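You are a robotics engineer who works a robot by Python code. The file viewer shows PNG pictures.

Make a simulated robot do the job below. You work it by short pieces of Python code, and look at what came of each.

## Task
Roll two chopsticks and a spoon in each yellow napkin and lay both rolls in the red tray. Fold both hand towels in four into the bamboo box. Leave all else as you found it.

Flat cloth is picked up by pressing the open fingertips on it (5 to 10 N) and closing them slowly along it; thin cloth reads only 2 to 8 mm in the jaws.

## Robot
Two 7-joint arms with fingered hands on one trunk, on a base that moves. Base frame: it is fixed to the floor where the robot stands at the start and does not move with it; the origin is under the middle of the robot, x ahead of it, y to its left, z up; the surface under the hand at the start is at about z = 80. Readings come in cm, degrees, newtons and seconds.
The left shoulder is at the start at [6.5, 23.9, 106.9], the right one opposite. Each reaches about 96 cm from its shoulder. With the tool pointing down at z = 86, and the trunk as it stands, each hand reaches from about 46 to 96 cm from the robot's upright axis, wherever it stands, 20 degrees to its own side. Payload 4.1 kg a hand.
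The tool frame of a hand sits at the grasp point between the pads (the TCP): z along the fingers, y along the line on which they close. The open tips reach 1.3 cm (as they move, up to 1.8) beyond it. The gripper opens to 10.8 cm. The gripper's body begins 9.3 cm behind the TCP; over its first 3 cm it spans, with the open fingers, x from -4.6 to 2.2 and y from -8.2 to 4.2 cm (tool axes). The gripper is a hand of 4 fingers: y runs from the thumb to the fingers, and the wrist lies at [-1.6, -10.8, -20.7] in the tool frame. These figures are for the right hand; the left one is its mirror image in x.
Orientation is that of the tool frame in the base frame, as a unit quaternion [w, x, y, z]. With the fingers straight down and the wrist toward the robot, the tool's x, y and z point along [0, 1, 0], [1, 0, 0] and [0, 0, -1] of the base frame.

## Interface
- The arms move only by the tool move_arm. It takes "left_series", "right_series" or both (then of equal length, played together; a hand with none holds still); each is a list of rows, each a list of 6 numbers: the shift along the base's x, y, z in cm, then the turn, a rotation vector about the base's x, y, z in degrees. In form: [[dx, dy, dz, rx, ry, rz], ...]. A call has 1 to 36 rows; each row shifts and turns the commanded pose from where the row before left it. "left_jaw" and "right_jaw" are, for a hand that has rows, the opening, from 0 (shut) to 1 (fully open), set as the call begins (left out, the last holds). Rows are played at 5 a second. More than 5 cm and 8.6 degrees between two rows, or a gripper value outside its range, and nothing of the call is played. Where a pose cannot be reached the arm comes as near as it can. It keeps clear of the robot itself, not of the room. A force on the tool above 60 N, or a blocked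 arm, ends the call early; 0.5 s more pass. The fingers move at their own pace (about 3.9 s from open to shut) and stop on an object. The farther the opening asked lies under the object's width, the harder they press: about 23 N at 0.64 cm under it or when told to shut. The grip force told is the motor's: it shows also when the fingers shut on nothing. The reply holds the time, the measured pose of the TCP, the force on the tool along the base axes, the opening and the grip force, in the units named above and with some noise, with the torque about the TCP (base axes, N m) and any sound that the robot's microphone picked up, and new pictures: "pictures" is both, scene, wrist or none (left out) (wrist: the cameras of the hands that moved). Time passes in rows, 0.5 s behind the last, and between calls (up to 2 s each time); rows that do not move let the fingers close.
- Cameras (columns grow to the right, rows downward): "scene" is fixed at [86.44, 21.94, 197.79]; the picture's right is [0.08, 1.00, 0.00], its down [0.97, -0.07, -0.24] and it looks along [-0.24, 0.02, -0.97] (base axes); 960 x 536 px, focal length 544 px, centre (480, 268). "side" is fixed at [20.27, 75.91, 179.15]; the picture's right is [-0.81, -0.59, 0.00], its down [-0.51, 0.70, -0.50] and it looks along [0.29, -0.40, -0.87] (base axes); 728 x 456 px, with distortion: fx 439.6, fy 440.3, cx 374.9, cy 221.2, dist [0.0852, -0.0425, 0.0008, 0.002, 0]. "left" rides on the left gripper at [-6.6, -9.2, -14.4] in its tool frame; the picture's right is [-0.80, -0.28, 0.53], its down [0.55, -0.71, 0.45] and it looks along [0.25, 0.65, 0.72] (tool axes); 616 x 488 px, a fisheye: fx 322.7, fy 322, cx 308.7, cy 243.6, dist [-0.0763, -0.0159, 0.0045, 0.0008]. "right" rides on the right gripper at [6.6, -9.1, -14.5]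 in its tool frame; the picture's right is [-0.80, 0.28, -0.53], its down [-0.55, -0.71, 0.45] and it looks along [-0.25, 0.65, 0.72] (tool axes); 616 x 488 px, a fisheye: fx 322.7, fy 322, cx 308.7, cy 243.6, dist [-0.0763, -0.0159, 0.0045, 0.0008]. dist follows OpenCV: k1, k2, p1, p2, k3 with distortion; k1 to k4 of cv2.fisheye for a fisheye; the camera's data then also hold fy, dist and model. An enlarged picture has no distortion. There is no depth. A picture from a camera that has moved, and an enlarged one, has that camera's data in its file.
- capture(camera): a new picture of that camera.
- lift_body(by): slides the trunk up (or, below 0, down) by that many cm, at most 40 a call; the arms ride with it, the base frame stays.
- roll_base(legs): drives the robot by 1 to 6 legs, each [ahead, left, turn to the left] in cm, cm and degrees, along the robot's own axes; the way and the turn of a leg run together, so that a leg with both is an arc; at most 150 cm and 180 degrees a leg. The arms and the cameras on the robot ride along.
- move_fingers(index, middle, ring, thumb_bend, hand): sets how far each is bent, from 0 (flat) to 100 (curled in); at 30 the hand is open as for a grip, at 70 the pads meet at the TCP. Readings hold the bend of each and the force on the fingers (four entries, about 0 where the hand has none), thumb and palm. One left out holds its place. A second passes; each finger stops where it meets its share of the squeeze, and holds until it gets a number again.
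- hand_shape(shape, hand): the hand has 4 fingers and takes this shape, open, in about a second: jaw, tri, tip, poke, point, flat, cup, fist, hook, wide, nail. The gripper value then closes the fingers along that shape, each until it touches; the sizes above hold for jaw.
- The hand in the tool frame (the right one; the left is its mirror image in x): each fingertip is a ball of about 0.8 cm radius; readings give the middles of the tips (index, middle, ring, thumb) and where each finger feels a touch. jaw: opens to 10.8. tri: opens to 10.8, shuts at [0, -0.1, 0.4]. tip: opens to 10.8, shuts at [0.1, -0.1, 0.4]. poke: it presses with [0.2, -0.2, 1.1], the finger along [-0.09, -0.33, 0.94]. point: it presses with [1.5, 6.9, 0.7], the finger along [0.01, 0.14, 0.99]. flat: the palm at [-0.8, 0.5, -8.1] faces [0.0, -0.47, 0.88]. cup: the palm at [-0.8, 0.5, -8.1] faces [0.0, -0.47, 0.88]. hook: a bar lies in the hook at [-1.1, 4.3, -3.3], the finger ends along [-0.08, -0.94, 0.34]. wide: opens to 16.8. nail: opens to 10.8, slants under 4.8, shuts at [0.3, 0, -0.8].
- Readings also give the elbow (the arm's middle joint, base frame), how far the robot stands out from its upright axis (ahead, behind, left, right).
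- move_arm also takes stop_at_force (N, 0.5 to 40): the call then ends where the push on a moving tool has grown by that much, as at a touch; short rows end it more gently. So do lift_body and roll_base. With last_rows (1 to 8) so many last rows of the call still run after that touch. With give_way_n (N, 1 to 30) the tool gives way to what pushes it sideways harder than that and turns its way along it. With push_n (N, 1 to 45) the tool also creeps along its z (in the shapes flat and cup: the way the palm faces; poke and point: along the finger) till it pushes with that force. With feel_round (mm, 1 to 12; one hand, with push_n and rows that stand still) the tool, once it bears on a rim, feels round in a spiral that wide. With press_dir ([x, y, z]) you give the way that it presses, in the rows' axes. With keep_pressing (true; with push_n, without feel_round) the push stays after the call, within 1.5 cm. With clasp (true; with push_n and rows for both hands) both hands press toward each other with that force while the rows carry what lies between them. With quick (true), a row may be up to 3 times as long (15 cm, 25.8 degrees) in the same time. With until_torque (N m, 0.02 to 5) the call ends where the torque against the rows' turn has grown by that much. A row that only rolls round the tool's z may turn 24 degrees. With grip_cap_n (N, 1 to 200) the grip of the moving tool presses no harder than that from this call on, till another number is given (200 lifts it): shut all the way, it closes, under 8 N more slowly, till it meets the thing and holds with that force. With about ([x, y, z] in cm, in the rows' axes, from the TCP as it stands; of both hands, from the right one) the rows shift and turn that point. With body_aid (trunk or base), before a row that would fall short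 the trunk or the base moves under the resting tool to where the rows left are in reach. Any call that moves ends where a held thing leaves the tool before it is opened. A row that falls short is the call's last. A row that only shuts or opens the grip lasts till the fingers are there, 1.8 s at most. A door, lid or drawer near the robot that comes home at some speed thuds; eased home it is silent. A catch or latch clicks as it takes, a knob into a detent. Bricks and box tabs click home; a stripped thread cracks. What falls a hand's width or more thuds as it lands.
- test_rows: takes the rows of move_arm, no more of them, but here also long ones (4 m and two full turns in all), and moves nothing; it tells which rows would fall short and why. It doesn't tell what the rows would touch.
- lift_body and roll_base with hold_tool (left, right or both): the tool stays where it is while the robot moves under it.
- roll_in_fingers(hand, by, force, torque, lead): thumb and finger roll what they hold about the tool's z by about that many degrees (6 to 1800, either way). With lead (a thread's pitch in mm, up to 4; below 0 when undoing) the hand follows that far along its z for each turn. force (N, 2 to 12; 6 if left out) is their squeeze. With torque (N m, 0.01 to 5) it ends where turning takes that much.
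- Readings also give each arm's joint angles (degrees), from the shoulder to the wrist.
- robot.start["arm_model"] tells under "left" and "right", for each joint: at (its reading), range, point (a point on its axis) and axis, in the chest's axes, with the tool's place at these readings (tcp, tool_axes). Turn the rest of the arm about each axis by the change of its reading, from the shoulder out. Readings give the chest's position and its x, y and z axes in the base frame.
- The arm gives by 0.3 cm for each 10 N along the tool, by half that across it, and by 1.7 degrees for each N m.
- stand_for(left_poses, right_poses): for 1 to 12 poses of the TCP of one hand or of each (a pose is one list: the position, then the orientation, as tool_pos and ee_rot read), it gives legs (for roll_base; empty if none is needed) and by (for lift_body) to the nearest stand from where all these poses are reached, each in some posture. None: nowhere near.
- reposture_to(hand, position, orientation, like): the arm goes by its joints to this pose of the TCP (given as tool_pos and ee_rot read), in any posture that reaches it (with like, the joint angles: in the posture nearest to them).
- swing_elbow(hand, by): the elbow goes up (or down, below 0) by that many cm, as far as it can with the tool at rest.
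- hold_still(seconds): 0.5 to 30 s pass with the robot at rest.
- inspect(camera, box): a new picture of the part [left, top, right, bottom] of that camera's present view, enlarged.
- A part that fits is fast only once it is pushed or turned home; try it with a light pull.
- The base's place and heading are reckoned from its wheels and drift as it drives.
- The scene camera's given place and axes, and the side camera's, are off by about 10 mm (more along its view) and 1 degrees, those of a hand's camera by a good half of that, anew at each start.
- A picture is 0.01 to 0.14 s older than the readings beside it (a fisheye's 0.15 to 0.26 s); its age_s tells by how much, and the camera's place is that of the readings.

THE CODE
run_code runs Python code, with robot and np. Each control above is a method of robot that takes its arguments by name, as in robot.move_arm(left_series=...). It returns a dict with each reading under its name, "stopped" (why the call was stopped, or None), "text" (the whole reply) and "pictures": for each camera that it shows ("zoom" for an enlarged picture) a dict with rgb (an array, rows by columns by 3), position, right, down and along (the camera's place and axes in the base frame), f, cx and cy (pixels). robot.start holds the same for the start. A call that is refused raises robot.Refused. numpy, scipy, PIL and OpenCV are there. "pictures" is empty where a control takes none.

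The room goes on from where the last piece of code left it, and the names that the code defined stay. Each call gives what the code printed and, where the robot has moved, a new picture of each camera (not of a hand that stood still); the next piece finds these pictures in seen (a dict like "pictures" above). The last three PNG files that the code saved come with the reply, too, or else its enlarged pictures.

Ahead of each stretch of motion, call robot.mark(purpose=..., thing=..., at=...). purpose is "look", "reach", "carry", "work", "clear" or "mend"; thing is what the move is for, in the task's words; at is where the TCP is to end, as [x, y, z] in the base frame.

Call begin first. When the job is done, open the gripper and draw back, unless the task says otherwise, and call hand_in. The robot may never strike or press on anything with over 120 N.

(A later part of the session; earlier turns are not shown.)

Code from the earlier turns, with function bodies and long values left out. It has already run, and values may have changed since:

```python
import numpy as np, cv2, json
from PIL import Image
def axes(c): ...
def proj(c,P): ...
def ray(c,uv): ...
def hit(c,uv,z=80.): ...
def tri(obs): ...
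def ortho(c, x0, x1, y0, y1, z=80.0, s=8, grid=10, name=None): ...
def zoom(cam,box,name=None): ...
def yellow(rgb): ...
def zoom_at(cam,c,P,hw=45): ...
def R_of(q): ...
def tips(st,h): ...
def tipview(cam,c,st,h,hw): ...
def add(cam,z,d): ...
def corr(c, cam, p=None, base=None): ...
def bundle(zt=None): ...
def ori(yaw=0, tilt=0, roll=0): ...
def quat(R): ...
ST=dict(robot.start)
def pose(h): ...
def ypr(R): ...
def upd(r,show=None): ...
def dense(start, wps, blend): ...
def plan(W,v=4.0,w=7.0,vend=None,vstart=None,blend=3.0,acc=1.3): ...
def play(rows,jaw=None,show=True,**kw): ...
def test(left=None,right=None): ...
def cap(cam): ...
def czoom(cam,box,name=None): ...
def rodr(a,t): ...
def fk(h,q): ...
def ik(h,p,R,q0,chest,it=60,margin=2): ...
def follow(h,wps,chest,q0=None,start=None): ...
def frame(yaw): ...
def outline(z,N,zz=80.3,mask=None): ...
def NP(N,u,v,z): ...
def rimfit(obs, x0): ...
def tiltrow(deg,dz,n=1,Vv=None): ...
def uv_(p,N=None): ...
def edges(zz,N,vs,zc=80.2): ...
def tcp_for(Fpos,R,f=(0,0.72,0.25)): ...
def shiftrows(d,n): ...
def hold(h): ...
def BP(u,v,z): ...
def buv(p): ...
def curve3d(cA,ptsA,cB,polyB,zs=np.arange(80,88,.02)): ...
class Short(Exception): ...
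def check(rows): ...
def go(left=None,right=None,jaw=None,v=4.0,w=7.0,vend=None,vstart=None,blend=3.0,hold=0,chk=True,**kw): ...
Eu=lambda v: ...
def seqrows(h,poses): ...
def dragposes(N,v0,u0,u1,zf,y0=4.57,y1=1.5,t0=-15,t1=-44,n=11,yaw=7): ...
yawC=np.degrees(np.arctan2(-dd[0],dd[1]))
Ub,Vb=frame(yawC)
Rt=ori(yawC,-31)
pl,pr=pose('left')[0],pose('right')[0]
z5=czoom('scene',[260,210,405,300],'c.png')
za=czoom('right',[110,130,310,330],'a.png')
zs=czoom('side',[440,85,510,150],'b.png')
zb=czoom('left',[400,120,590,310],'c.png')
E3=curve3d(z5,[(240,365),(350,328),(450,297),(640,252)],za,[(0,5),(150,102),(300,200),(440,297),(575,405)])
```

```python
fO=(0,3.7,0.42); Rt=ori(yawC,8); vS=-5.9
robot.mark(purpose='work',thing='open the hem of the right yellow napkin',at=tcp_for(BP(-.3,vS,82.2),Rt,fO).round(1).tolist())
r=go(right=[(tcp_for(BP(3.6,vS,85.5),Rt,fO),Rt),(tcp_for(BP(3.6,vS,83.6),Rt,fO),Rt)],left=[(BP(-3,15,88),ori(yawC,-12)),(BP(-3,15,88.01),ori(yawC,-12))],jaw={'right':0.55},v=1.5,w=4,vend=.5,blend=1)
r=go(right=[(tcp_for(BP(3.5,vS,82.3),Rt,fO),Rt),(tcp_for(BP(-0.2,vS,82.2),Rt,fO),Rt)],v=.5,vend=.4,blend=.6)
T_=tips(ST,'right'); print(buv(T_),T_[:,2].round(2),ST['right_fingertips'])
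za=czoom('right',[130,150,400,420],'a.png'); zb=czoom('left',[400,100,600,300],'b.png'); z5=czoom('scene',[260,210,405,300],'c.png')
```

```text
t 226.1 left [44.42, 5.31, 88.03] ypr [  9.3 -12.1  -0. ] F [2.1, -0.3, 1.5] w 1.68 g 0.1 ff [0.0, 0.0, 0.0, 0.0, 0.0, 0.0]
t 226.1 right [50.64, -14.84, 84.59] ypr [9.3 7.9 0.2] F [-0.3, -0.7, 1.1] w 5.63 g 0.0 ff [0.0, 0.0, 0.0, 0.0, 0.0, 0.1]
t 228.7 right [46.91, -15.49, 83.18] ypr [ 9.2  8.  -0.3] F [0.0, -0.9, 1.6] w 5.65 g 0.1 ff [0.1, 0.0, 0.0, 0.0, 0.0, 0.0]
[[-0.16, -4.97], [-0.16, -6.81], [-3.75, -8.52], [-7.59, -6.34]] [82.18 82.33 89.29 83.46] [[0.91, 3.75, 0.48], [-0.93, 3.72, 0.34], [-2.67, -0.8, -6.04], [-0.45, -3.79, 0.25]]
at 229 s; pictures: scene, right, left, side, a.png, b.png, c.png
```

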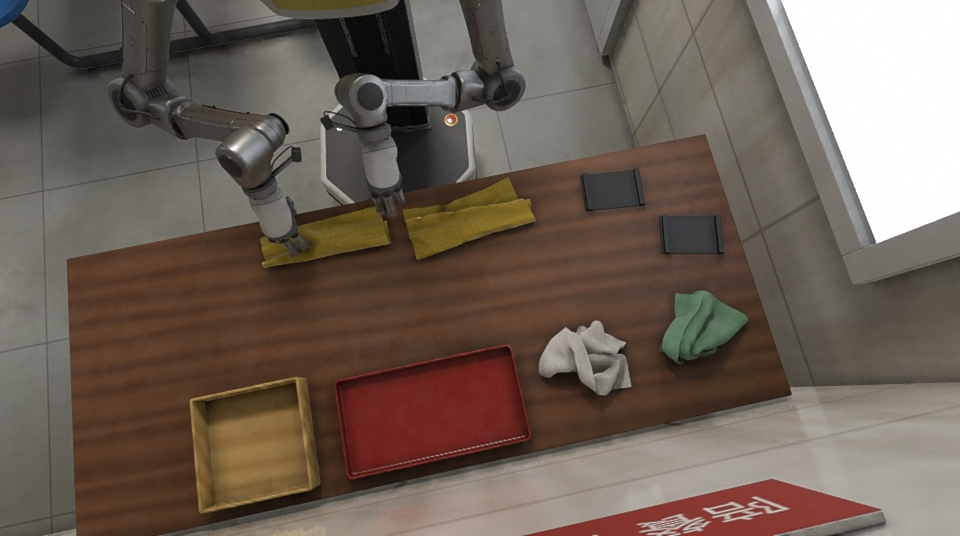

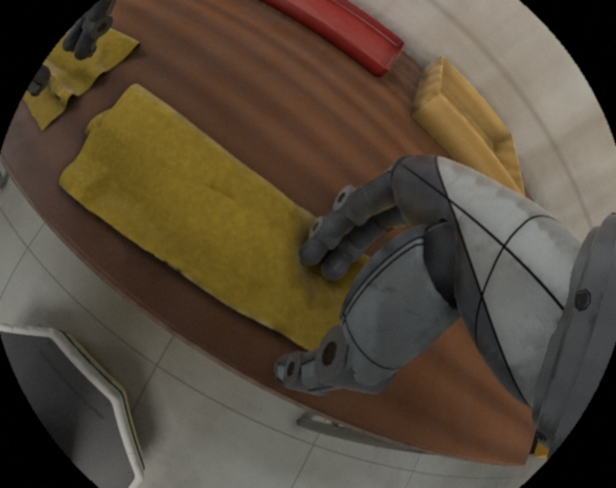

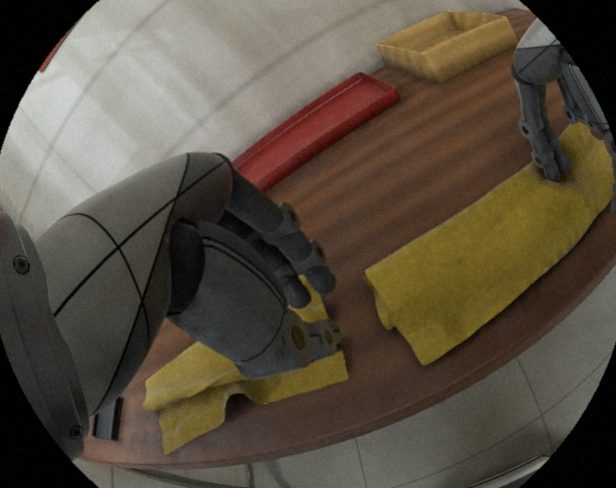

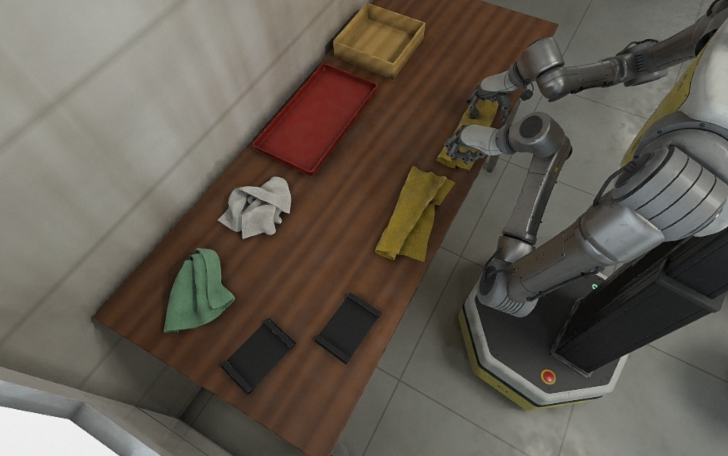

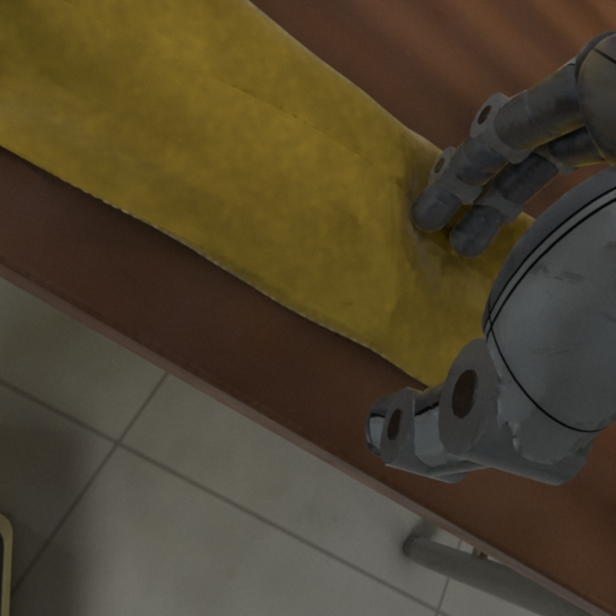

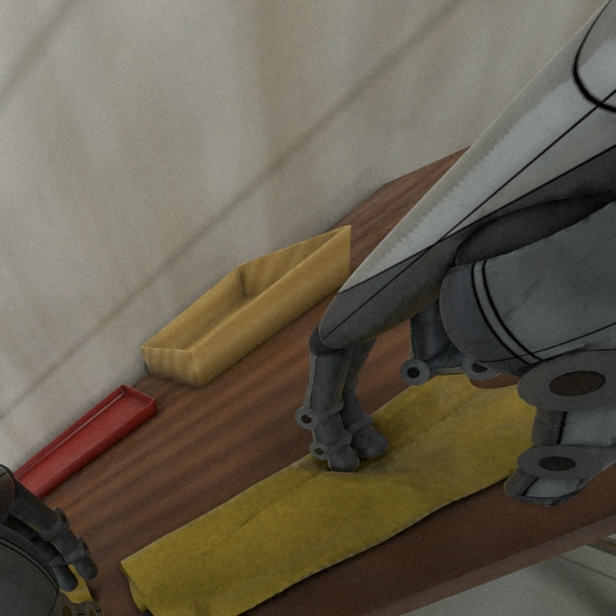

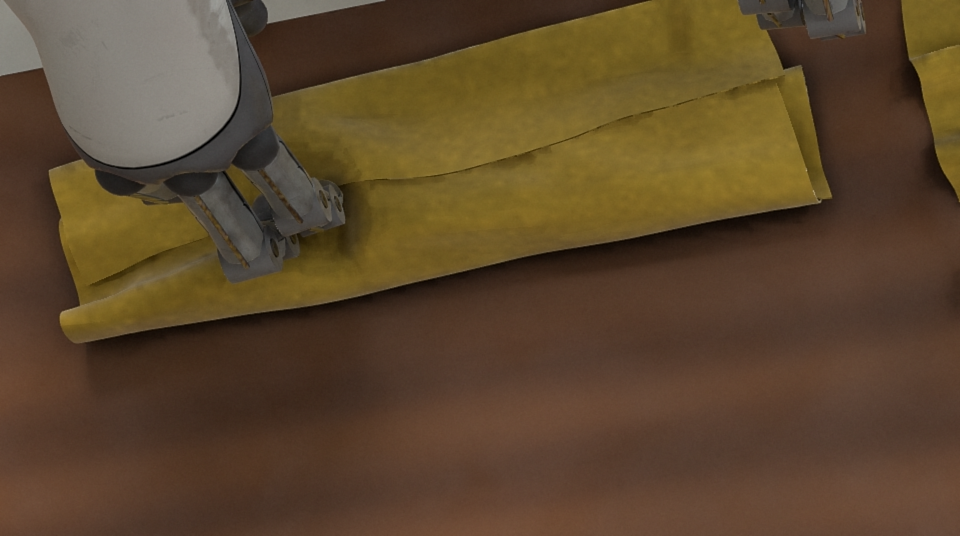

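```python
print('edge',buv(hit(z5,[(90,286),(200,240),(350,183),(450,172),(550,145),(660,110),(785,72)],82.0)))
print('apex',buv(hit(z5,[(50,171),(280,95),(470,48),(640,3)],80.8)))
print('far',buv(hit(z5,[(76,343),(300,306),(500,263),(700,221),(820,203)],81.6)))
print('table edge',buv(hit(z5,[(0,76),(385,0)],80)))
za=czoom('right',[240,190,390,340],'a.png'); zb=czoom('left',[490,110,610,230],'b.png'); zs=czoom('side',[440,85,510,150],'c.png')
```

```text
edge [[0.93, -13.76], [0.14, -9.54], [-0.72, -3.75], [-0.25, -0.05], [-0.41, 3.77], [-0.79, 8.02], [-1.14, 12.87]]
apex [[-4.3, -14.97], [-5.22, -6.05], [-5.36, 1.28], [-5.61, 7.91]]
far [[2.83, -14.73], [3.39, -6.44], [3.52, 1.06], [3.69, 8.6], [4.06, 13.1]]
table edge [[-8.82, -16.56], [-8.37, -1.73]]
at 229 s; pictures: a.png, b.png, c.png
```

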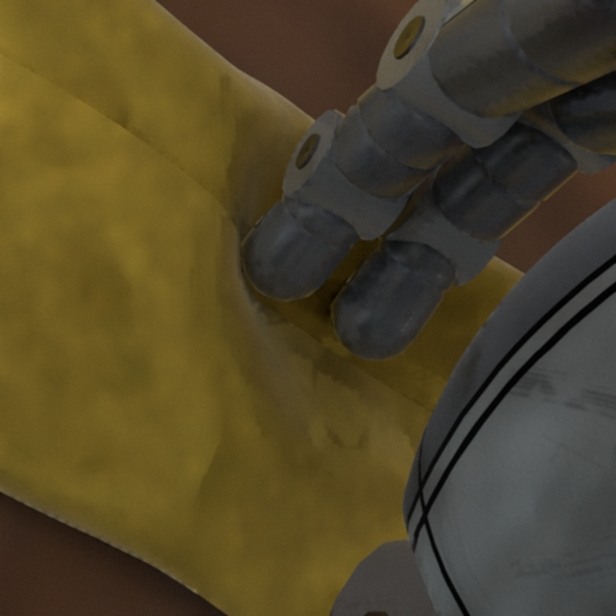

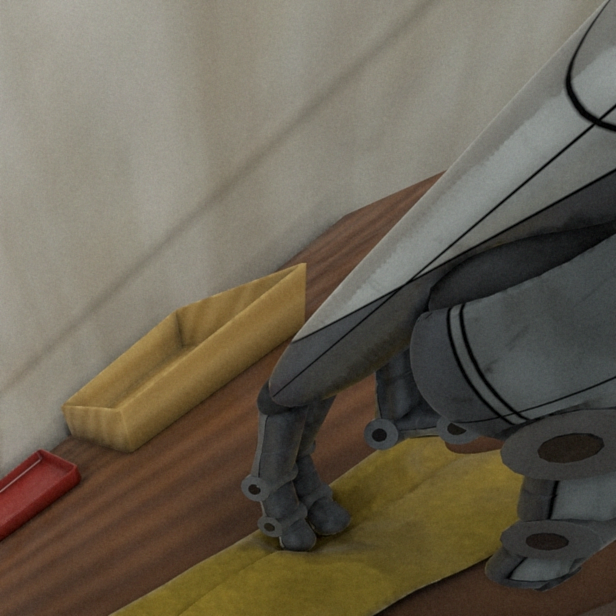

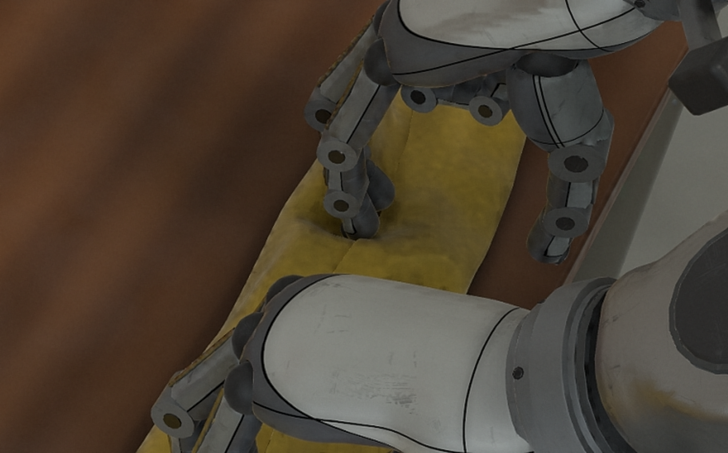

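```python
Rt=ori(yawC,8); Lp=lambda u,zz:(tcp_for(BP(u,10,zz),Rt,fO),Rt); Rq=lambda u,zz:(tcp_for(BP(u,-9.5,zz),Rt,fO),Rt)
robot.mark(purpose='work',thing='open the hem of the right yellow napkin',at=Rq(-4,81.1)[0].round(1).tolist())
r=go(right=[(tcp_for(BP(-.2,vS,83.8),Rt,fO),Rt),Rq(-1.8,83.6),Rq(-1.8,81.4)],left=[Lp(-1,86.5),Lp(-2.3,84),Lp(-2.3,81.4)],jaw={'left':0.55},v=1.1,w=4,vend=.4,blend=.8)
r=play({'left':[[0.]*6]*4,'right':[[0.]*6]*4},push_n=4.5,press_dir=[0,0,-1])
for h in('left','right'): T_=tips(ST,h); print(h,buv(T_),T_[:,2].round(2))
zA=czoom('scene',[255,195,405,285],'b.png')
r=play({'left':shiftrows(-Ub*2,6),'right':shiftrows(-Ub*2,6)},push_n=4.5,press_dir=[0,0,-1])
for h in('left','right'): T_=tips(ST,h); print(h,buv(T_),T_[:,2].round(2))
za=czoom('right',[20,90,380,450]); zb=czoom('left',[256,70,616,430]); Image.fromarray(np.hstack([za['rgb'],zb['rgb']])).save('a.png'); z5=czoom('scene',[255,195,405,285],'c.png')
```

```text
t 231.6 left [42.3, -0.25, 82.36] ypr [8.9 8.1 0.1] F [1.1, 0.8, 1.7] w 5.74 g 0.0 ff [0.1, 0.1, 0.0, 0.1, 0.0, 0.0]
t 231.6 right [45.9, -19.37, 82.33] ypr [9.5 7.9 0.3] F [0.6, -0.2, 3.4] w 5.65 g 0.0 ff [0.0, 0.0, 0.0, 0.0, 0.0, 0.1]
t 232.9 left [42.3, -0.17, 82.14] ypr [8.9 8.1 0.1] F [1.0, 0.4, 1.8] w 5.74 g 0.1 ff [0.0, 0.0, 0.0, 0.0, 0.1, 0.0]
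t 232.9 right [45.89, -19.33, 82.23] ypr [9.5 7.9 0.3] F [0.5, -0.6, 2.5] w 5.65 g 0.1 ff [0.0, 0.1, 0.1, 0.1, 0.0, 0.0]
left [[-2.31, 9.07], [-2.31, 10.89], [-5.9, 12.65], [-9.62, 10.32]] [81.18 81.16 88.21 82.33]
right [[-1.78, -8.58], [-1.78, -10.42], [-5.36, -12.22], [-9.21, -9.98]] [81.24 81.37 88.31 82.5 ]
t 234.8 left [40.32, -0.52, 81.84] ypr [ 8.9  7.8 -0. ] F [3.7, -0.7, 3.8] w 5.8 g 0.0 ff [0.0, 0.1, 0.0, 0.0, 0.0, 0.0]
t 234.8 right [43.95, -19.68, 81.9] ypr [9.5 7.9 0.3] F [1.6, 0.6, 3.0] w 5.65 g 0.0 ff [0.0, 0.0, 0.0, 0.1, 0.0, 0.0]
left [[-4.2, 9.02], [-4.32, 10.85], [-7.94, 12.64], [-11.64, 10.29]] [80.9  80.88 87.9  82.  ]
right [[-3.75, -8.62], [-3.75, -10.46], [-7.33, -12.26], [-11.18, -10.02]] [80.91 81.04 87.98 82.17]
at 235 s; pictures: scene, right, left, side, b.png, a.png, c.png
```

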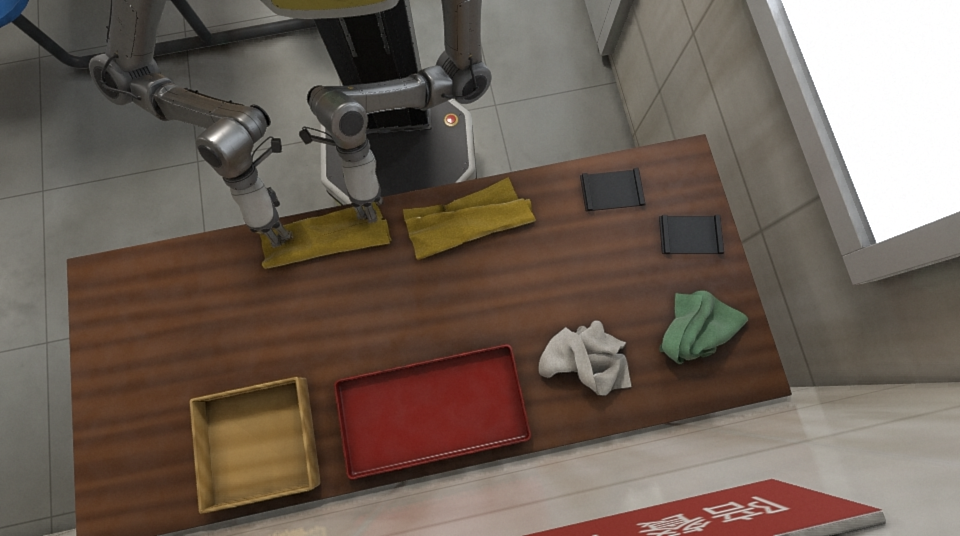

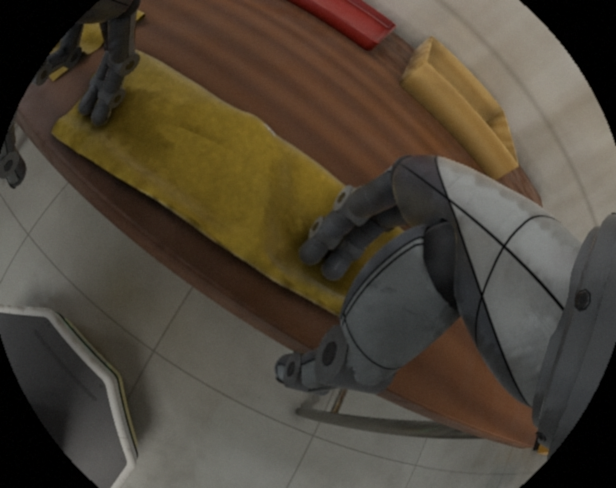

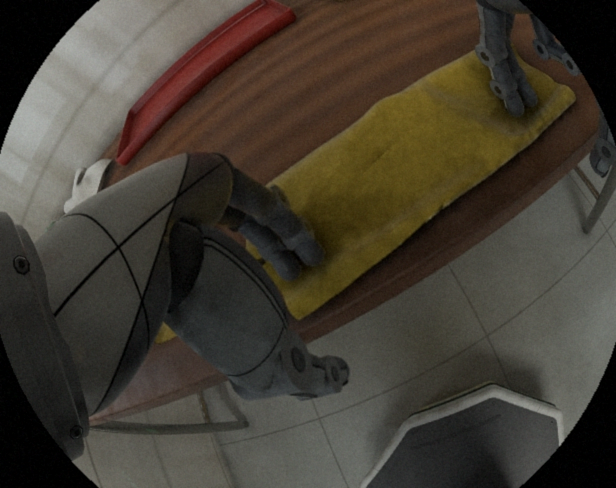

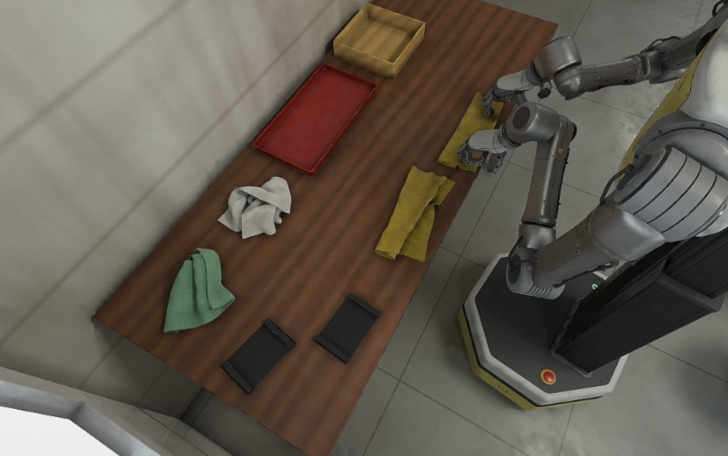

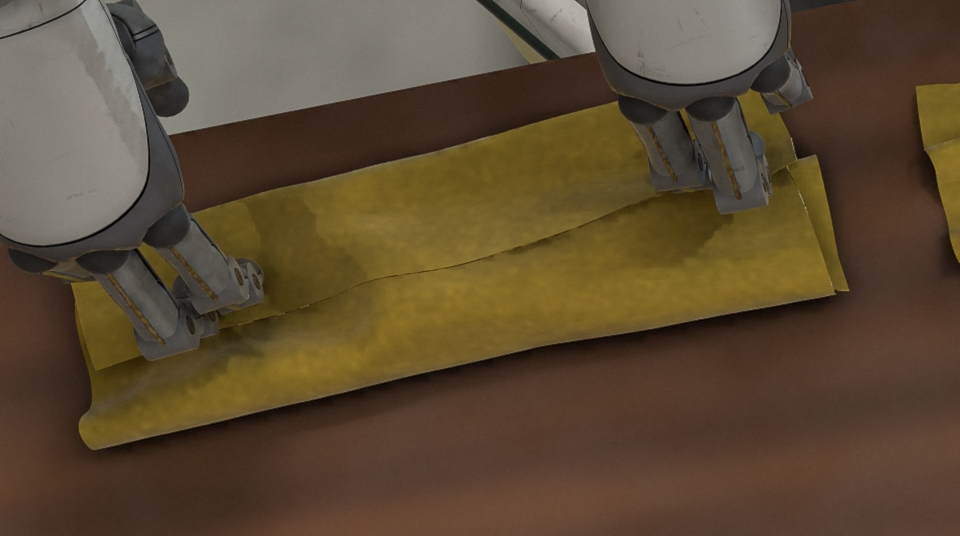

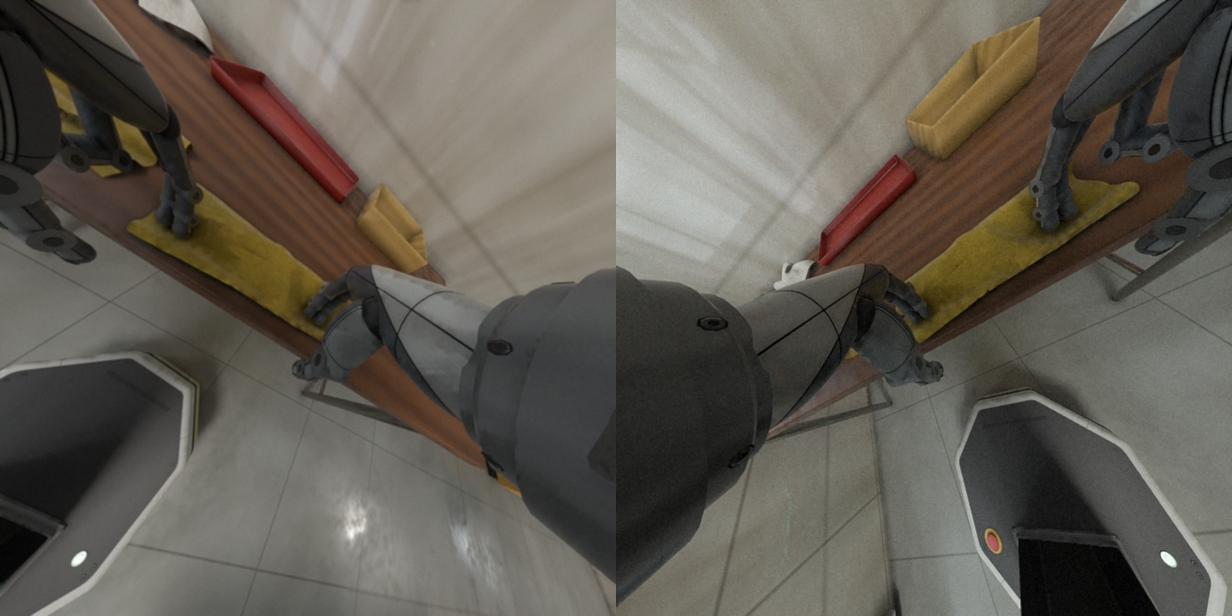

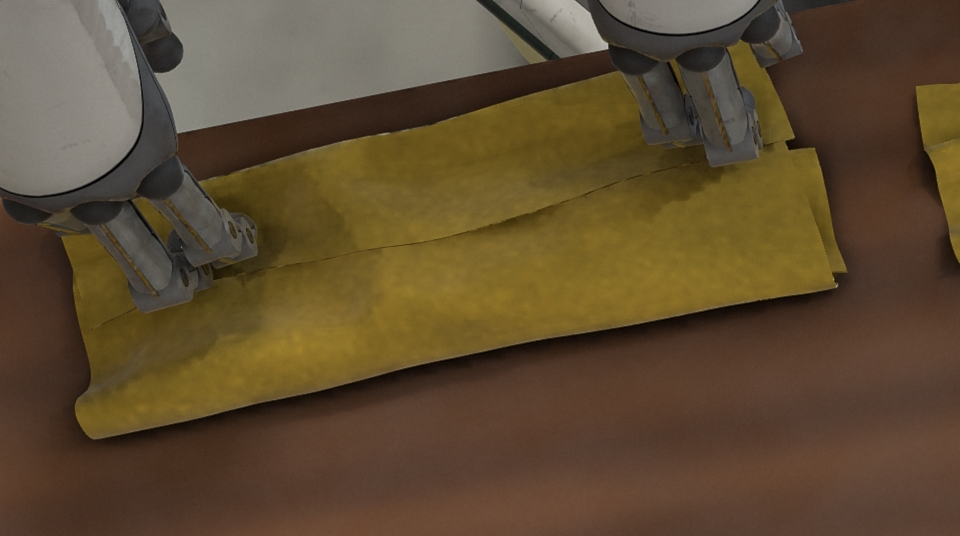

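```python
e=np.array(buv(hit(z5,[(95,328),(230,277),(300,263),(450,237),(640,175),(700,163),(790,140)],80.9))); print('edge',e.tolist())
print('apex',buv(hit(z5,[(62,238),(205,180),(430,125),(610,73)],80.5)),'far',buv(hit(z5,[(95,438),(400,368),(835,288)],81.6)))
eR=np.interp(-9.5,e[:,1],e[:,0]); eL=np.interp(10,e[:,1],e[:,0]); print(eR,eL)
robot.mark(purpose='mend',thing='open the hem of the right yellow napkin',at=BP(eR-5.3,-9.5,81.2).round(1).tolist())
pl,pr=pose('left')[0],pose('right')[0]
r=go(left=[(pl+[0,0,1.6],ori(yawC,4))],right=[(pr+[0,0,1.6],ori(yawC,4))],v=1.0,show=False)
for h in('left','right'): upd(robot.move_fingers(index=42,middle=29,hand=h))
Rt=ori(yawC,-2.5); fM=(0,6.3,0.42)
r=go(left=[(tcp_for(BP(eL+1.0,10,82.8),Rt,fM),Rt),(tcp_for(BP(eL+1.0,10,81.3),Rt,fM),Rt)],right=[(tcp_for(BP(eR+1.0,-9.5,82.8),Rt,fM),Rt),(tcp_for(BP(eR+1.0,-9.5,81.3),Rt,fM),Rt)],v=.8,w=3,vend=.3,blend=.5)
r=play({'left':[[0.]*6]*6,'right':[[0.]*6]*6},push_n=8,press_dir=[0,0,-1])
for h in('left','right'): T_=tips(ST,h); print(h,buv(T_),T_[:,2].round(2),r.get(h+'_touch'))
za=czoom('right',[240,160,390,310],'a.png'); zb=czoom('left',[226,160,376,310],'b.png'); z5=czoom('scene',[255,195,405,285],'c.png')
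```

```text
edge [[-1.37, -14.23], [-2.13, -8.99], [-2.06, -6.34], [-1.73, -0.67], [-2.45, 6.76], [-2.37, 9.06], [-2.47, 12.56]]
apex [[-5.32, -15.06], [-6.32, -9.43], [-6.47, -0.74], [-6.9, 6.33]] far [[3.08, -14.61], [3.1, -3.2], [3.89, 13.14]]
-2.056030534351145 -2.396857142857143
t 239.7 left [40.52, -0.35, 81.47] ypr [ 9.3 -2.8  0.1] F [1.1, 0.2, 2.1] w 6.84 g 0.1 ff [0.0, 0.0, 0.0, 0.0, 0.0, 0.0]
t 239.7 right [43.91, -19.55, 81.47] ypr [ 8.9 -2.5  0. ] F [0.4, -0.9, 2.8] w 6.87 g 0.0 ff [0.0, 0.0, 0.1, 0.0, 0.1, 0.1]
t 241.4 left [40.53, -0.41, 81.03] ypr [ 9.3 -3.1 -0.1] F [-0.2, -0.3, 6.3] w 6.84 g 0.0 ff [0.1, 0.0, 0.1, 0.0, 0.1, 0.0]
t 241.4 right [43.99, -19.59, 81.08] ypr [ 8.9 -2.8  0. ] F [-0.3, -0.4, 6.4] w 6.9 g 0.0 ff [0.0, 0.0, 0.1, 0.0, 0.0, 0.1]
left [[-3.22, 9.28], [-1.21, 11.02], [-8.88, 12.71], [-11.53, 10.41]] [80.83 80.97 86.97 80.47] None
right [[-2.88, -8.54], [-0.78, -10.55], [-8.45, -12.14], [-11.11, -9.91]] [80.9  81.02 87.07 80.64] None
at 242 s; pictures: scene, right, left, side, a.png, b.png, c.png
```

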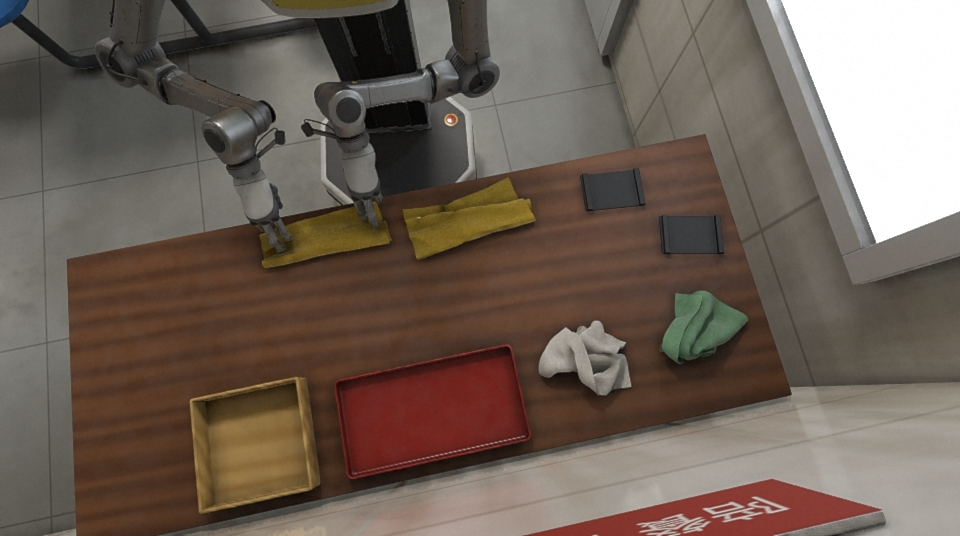

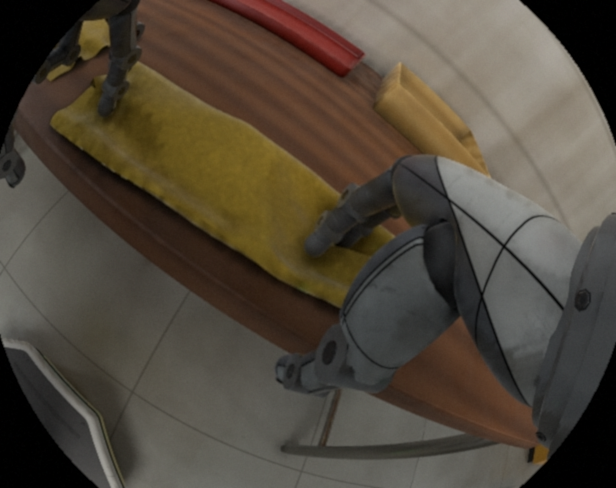

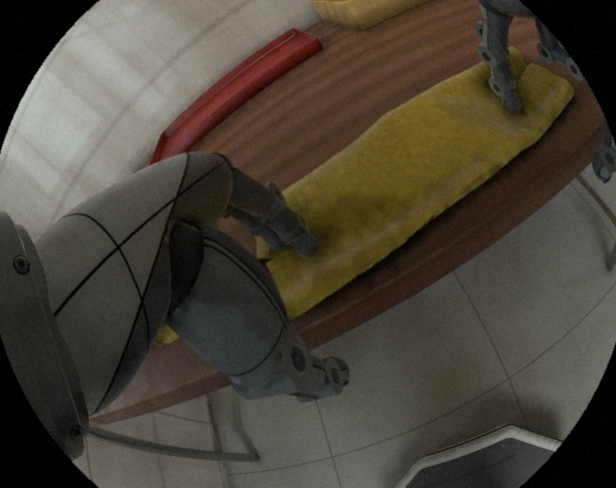

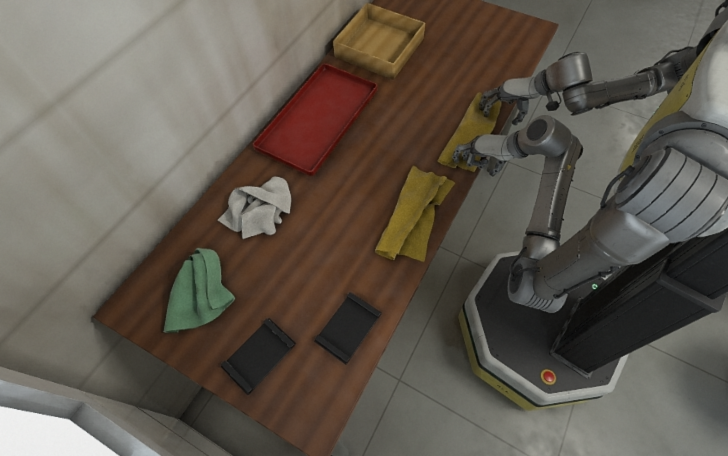

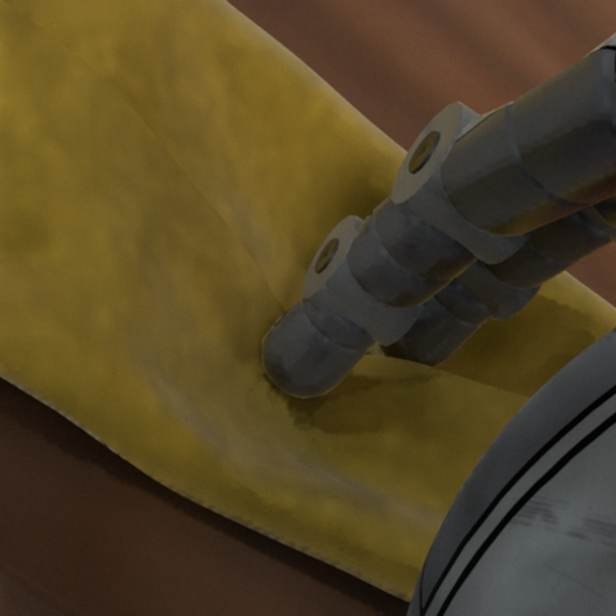

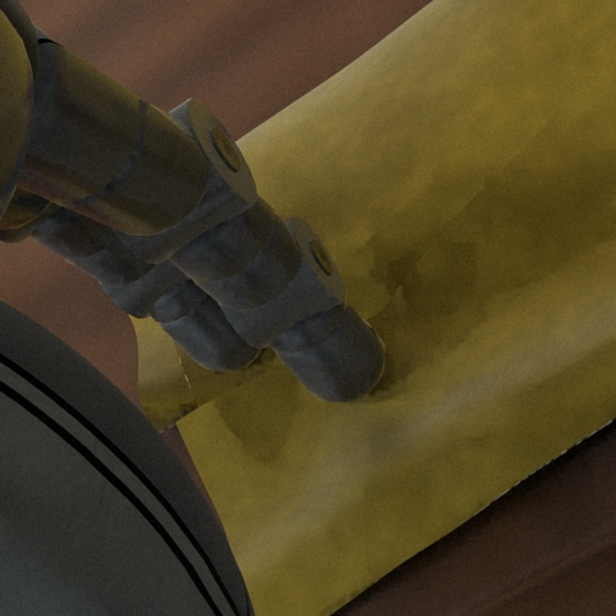

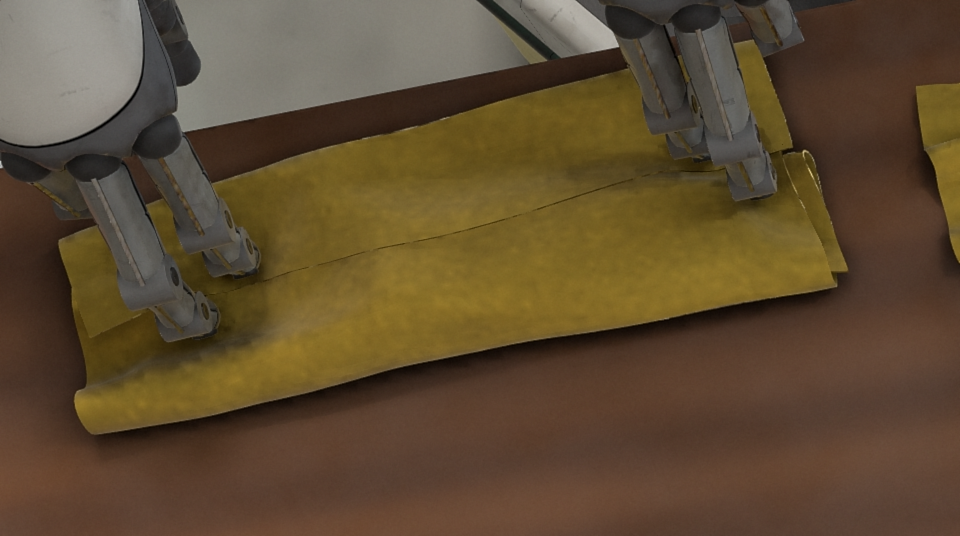

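```python
for h in('right','left'): upd(robot.move_fingers(index=62,hand=h),[h])
for h in('left','right'): T_=tips(ST,h); print(h,buv(T_),T_[:,2].round(2))
za=czoom('right',[130,130,400,400],'a.png'); zb=czoom('left',[226,130,496,400],'b.png'); z5=czoom('scene',[255,190,405,280],'c.png')
```

```text
t 242.9 right [44.06, -19.58, 81.19] ypr [ 8.9 -3.2  0.2] F [1.0, 1.1, 8.1] w 6.0 g 0.0 ff [0.0, 0.1, 0.1, 0.0, 0.0, 0.1]
t 244.5 left [40.63, -0.38, 81.15] ypr [ 9.5 -3.3 -0.2] F [2.2, 0.4, 8.8] w 6.0 g 0.1 ff [0.1, 0.1, 0.0, 0.0, 0.0, 0.1]
left [[-3.94, 8.98], [-1.11, 11.05], [-8.81, 12.73], [-11.42, 10.42]] [80.93 81.11 87.08 80.58]
right [[-5.13, -8.59], [-0.7, -10.54], [-8.4, -12.14], [-11.03, -9.9]] [80.89 81.23 87.24 80.8 ]
at 245 s; pictures: scene, right, left, side, a.png, b.png, c.png
```

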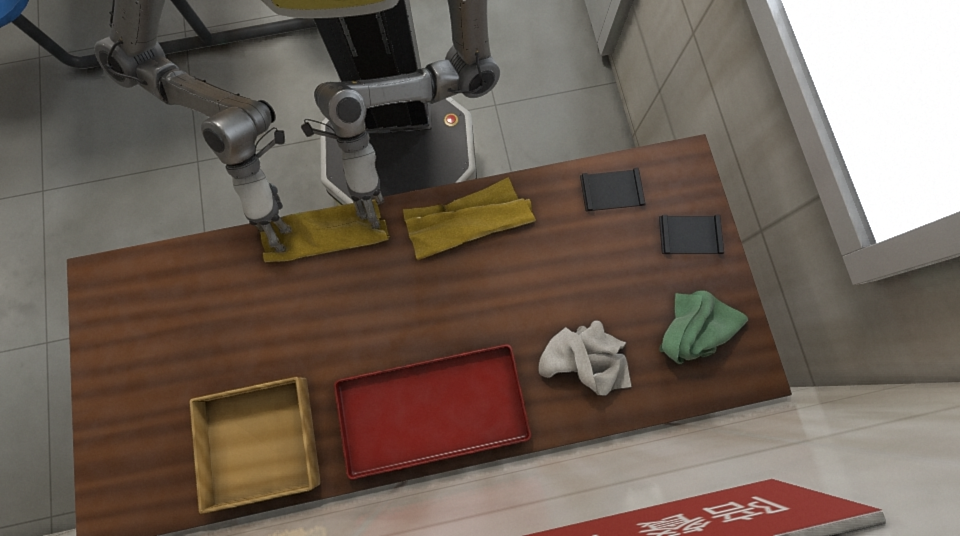

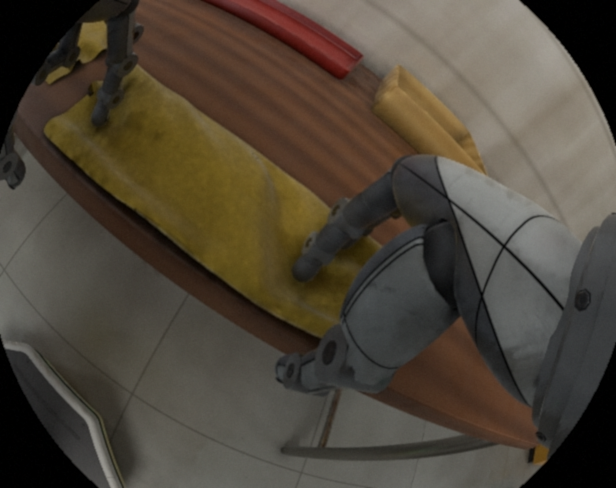

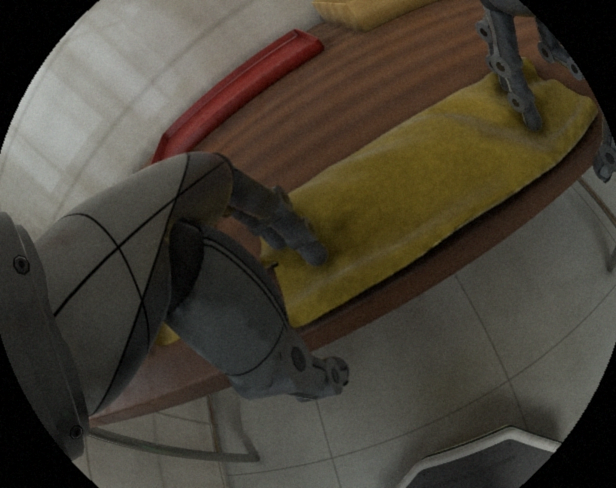

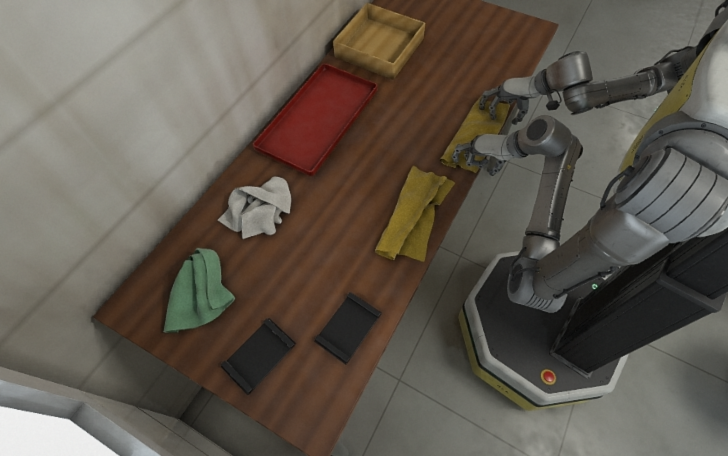

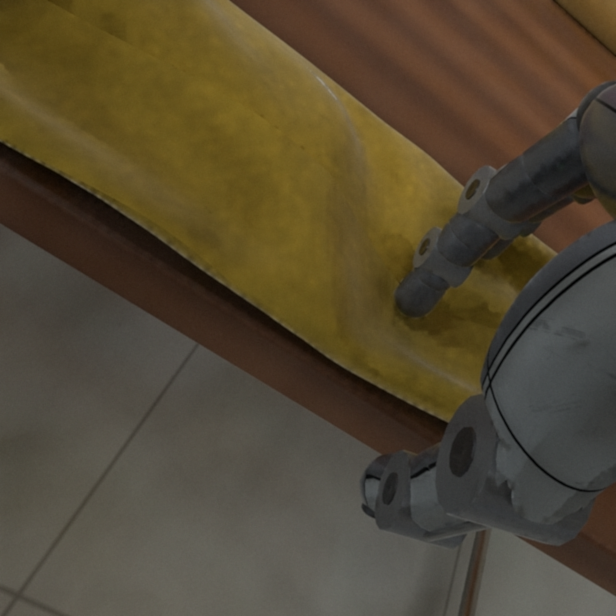

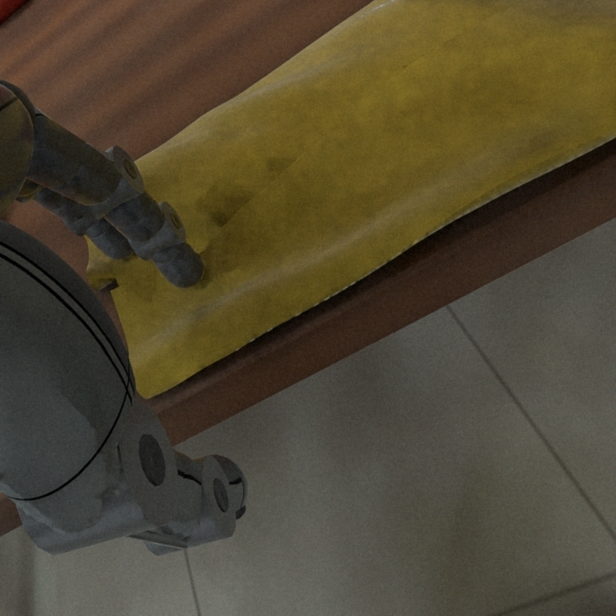

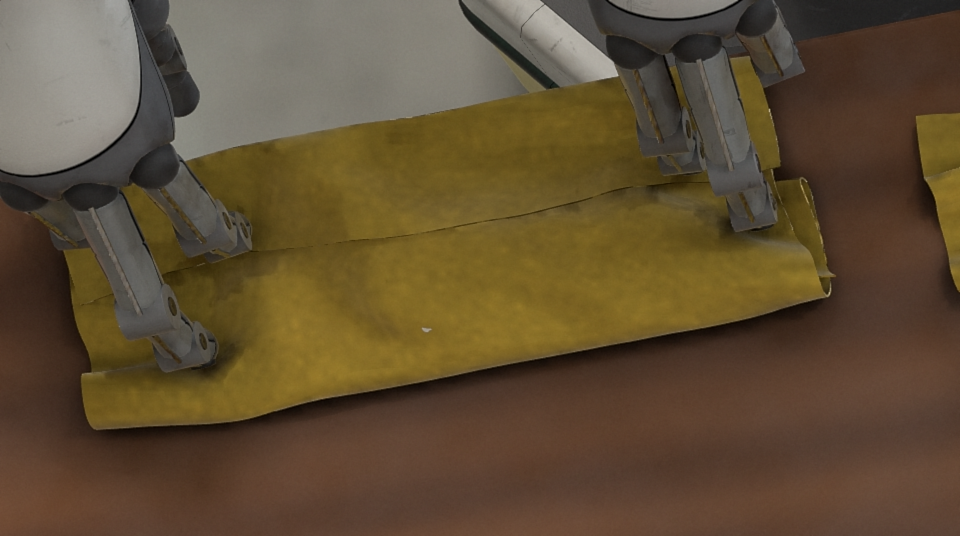

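```python
pl,pr=pose('left')[0],pose('right')[0]
robot.mark(purpose='clear',thing='right yellow napkin',at=(pr+[0,0,5]).round(1).tolist())
r=go(left=[(pl+[0,0,3],ori(yawC,-3)),(BP(-3,19,87),ori(yawC,-5))],right=[(pr+[0,0,3],ori(yawC,-3)),(BP(-1,-8,87),ori(yawC,-3))],v=1.8,blend=1.5)
za=czoom('right',[20,90,380,450]); zb=czoom('left',[300,70,616,386]); Image.fromarray(np.hstack([za['rgb'],zb['rgb']])).save('a.png'); z5=czoom('scene',[255,190,405,280],'c.png'); z4=czoom('side',[420,80,520,180],'b.png')
```

```text
t 246.6 left [43.67, 9.28, 86.66] ypr [ 9.1 -4.5  0.4] F [2.4, -1.4, 2.1] w 4.26 g 0.1 ff [0.0, 0.0, 0.0, 0.0, 0.1, 0.0]
t 246.6 right [49.93, -17.13, 86.71] ypr [ 9.3 -2.2 -0.4] F [-3.2, -0.8, 2.4] w 4.26 g 0.0 ff [0.0, 0.0, 0.1, 0.0, 0.0, 0.0]
at 247 s; pictures: scene, right, left, side, a.png, c.png, b.png
```

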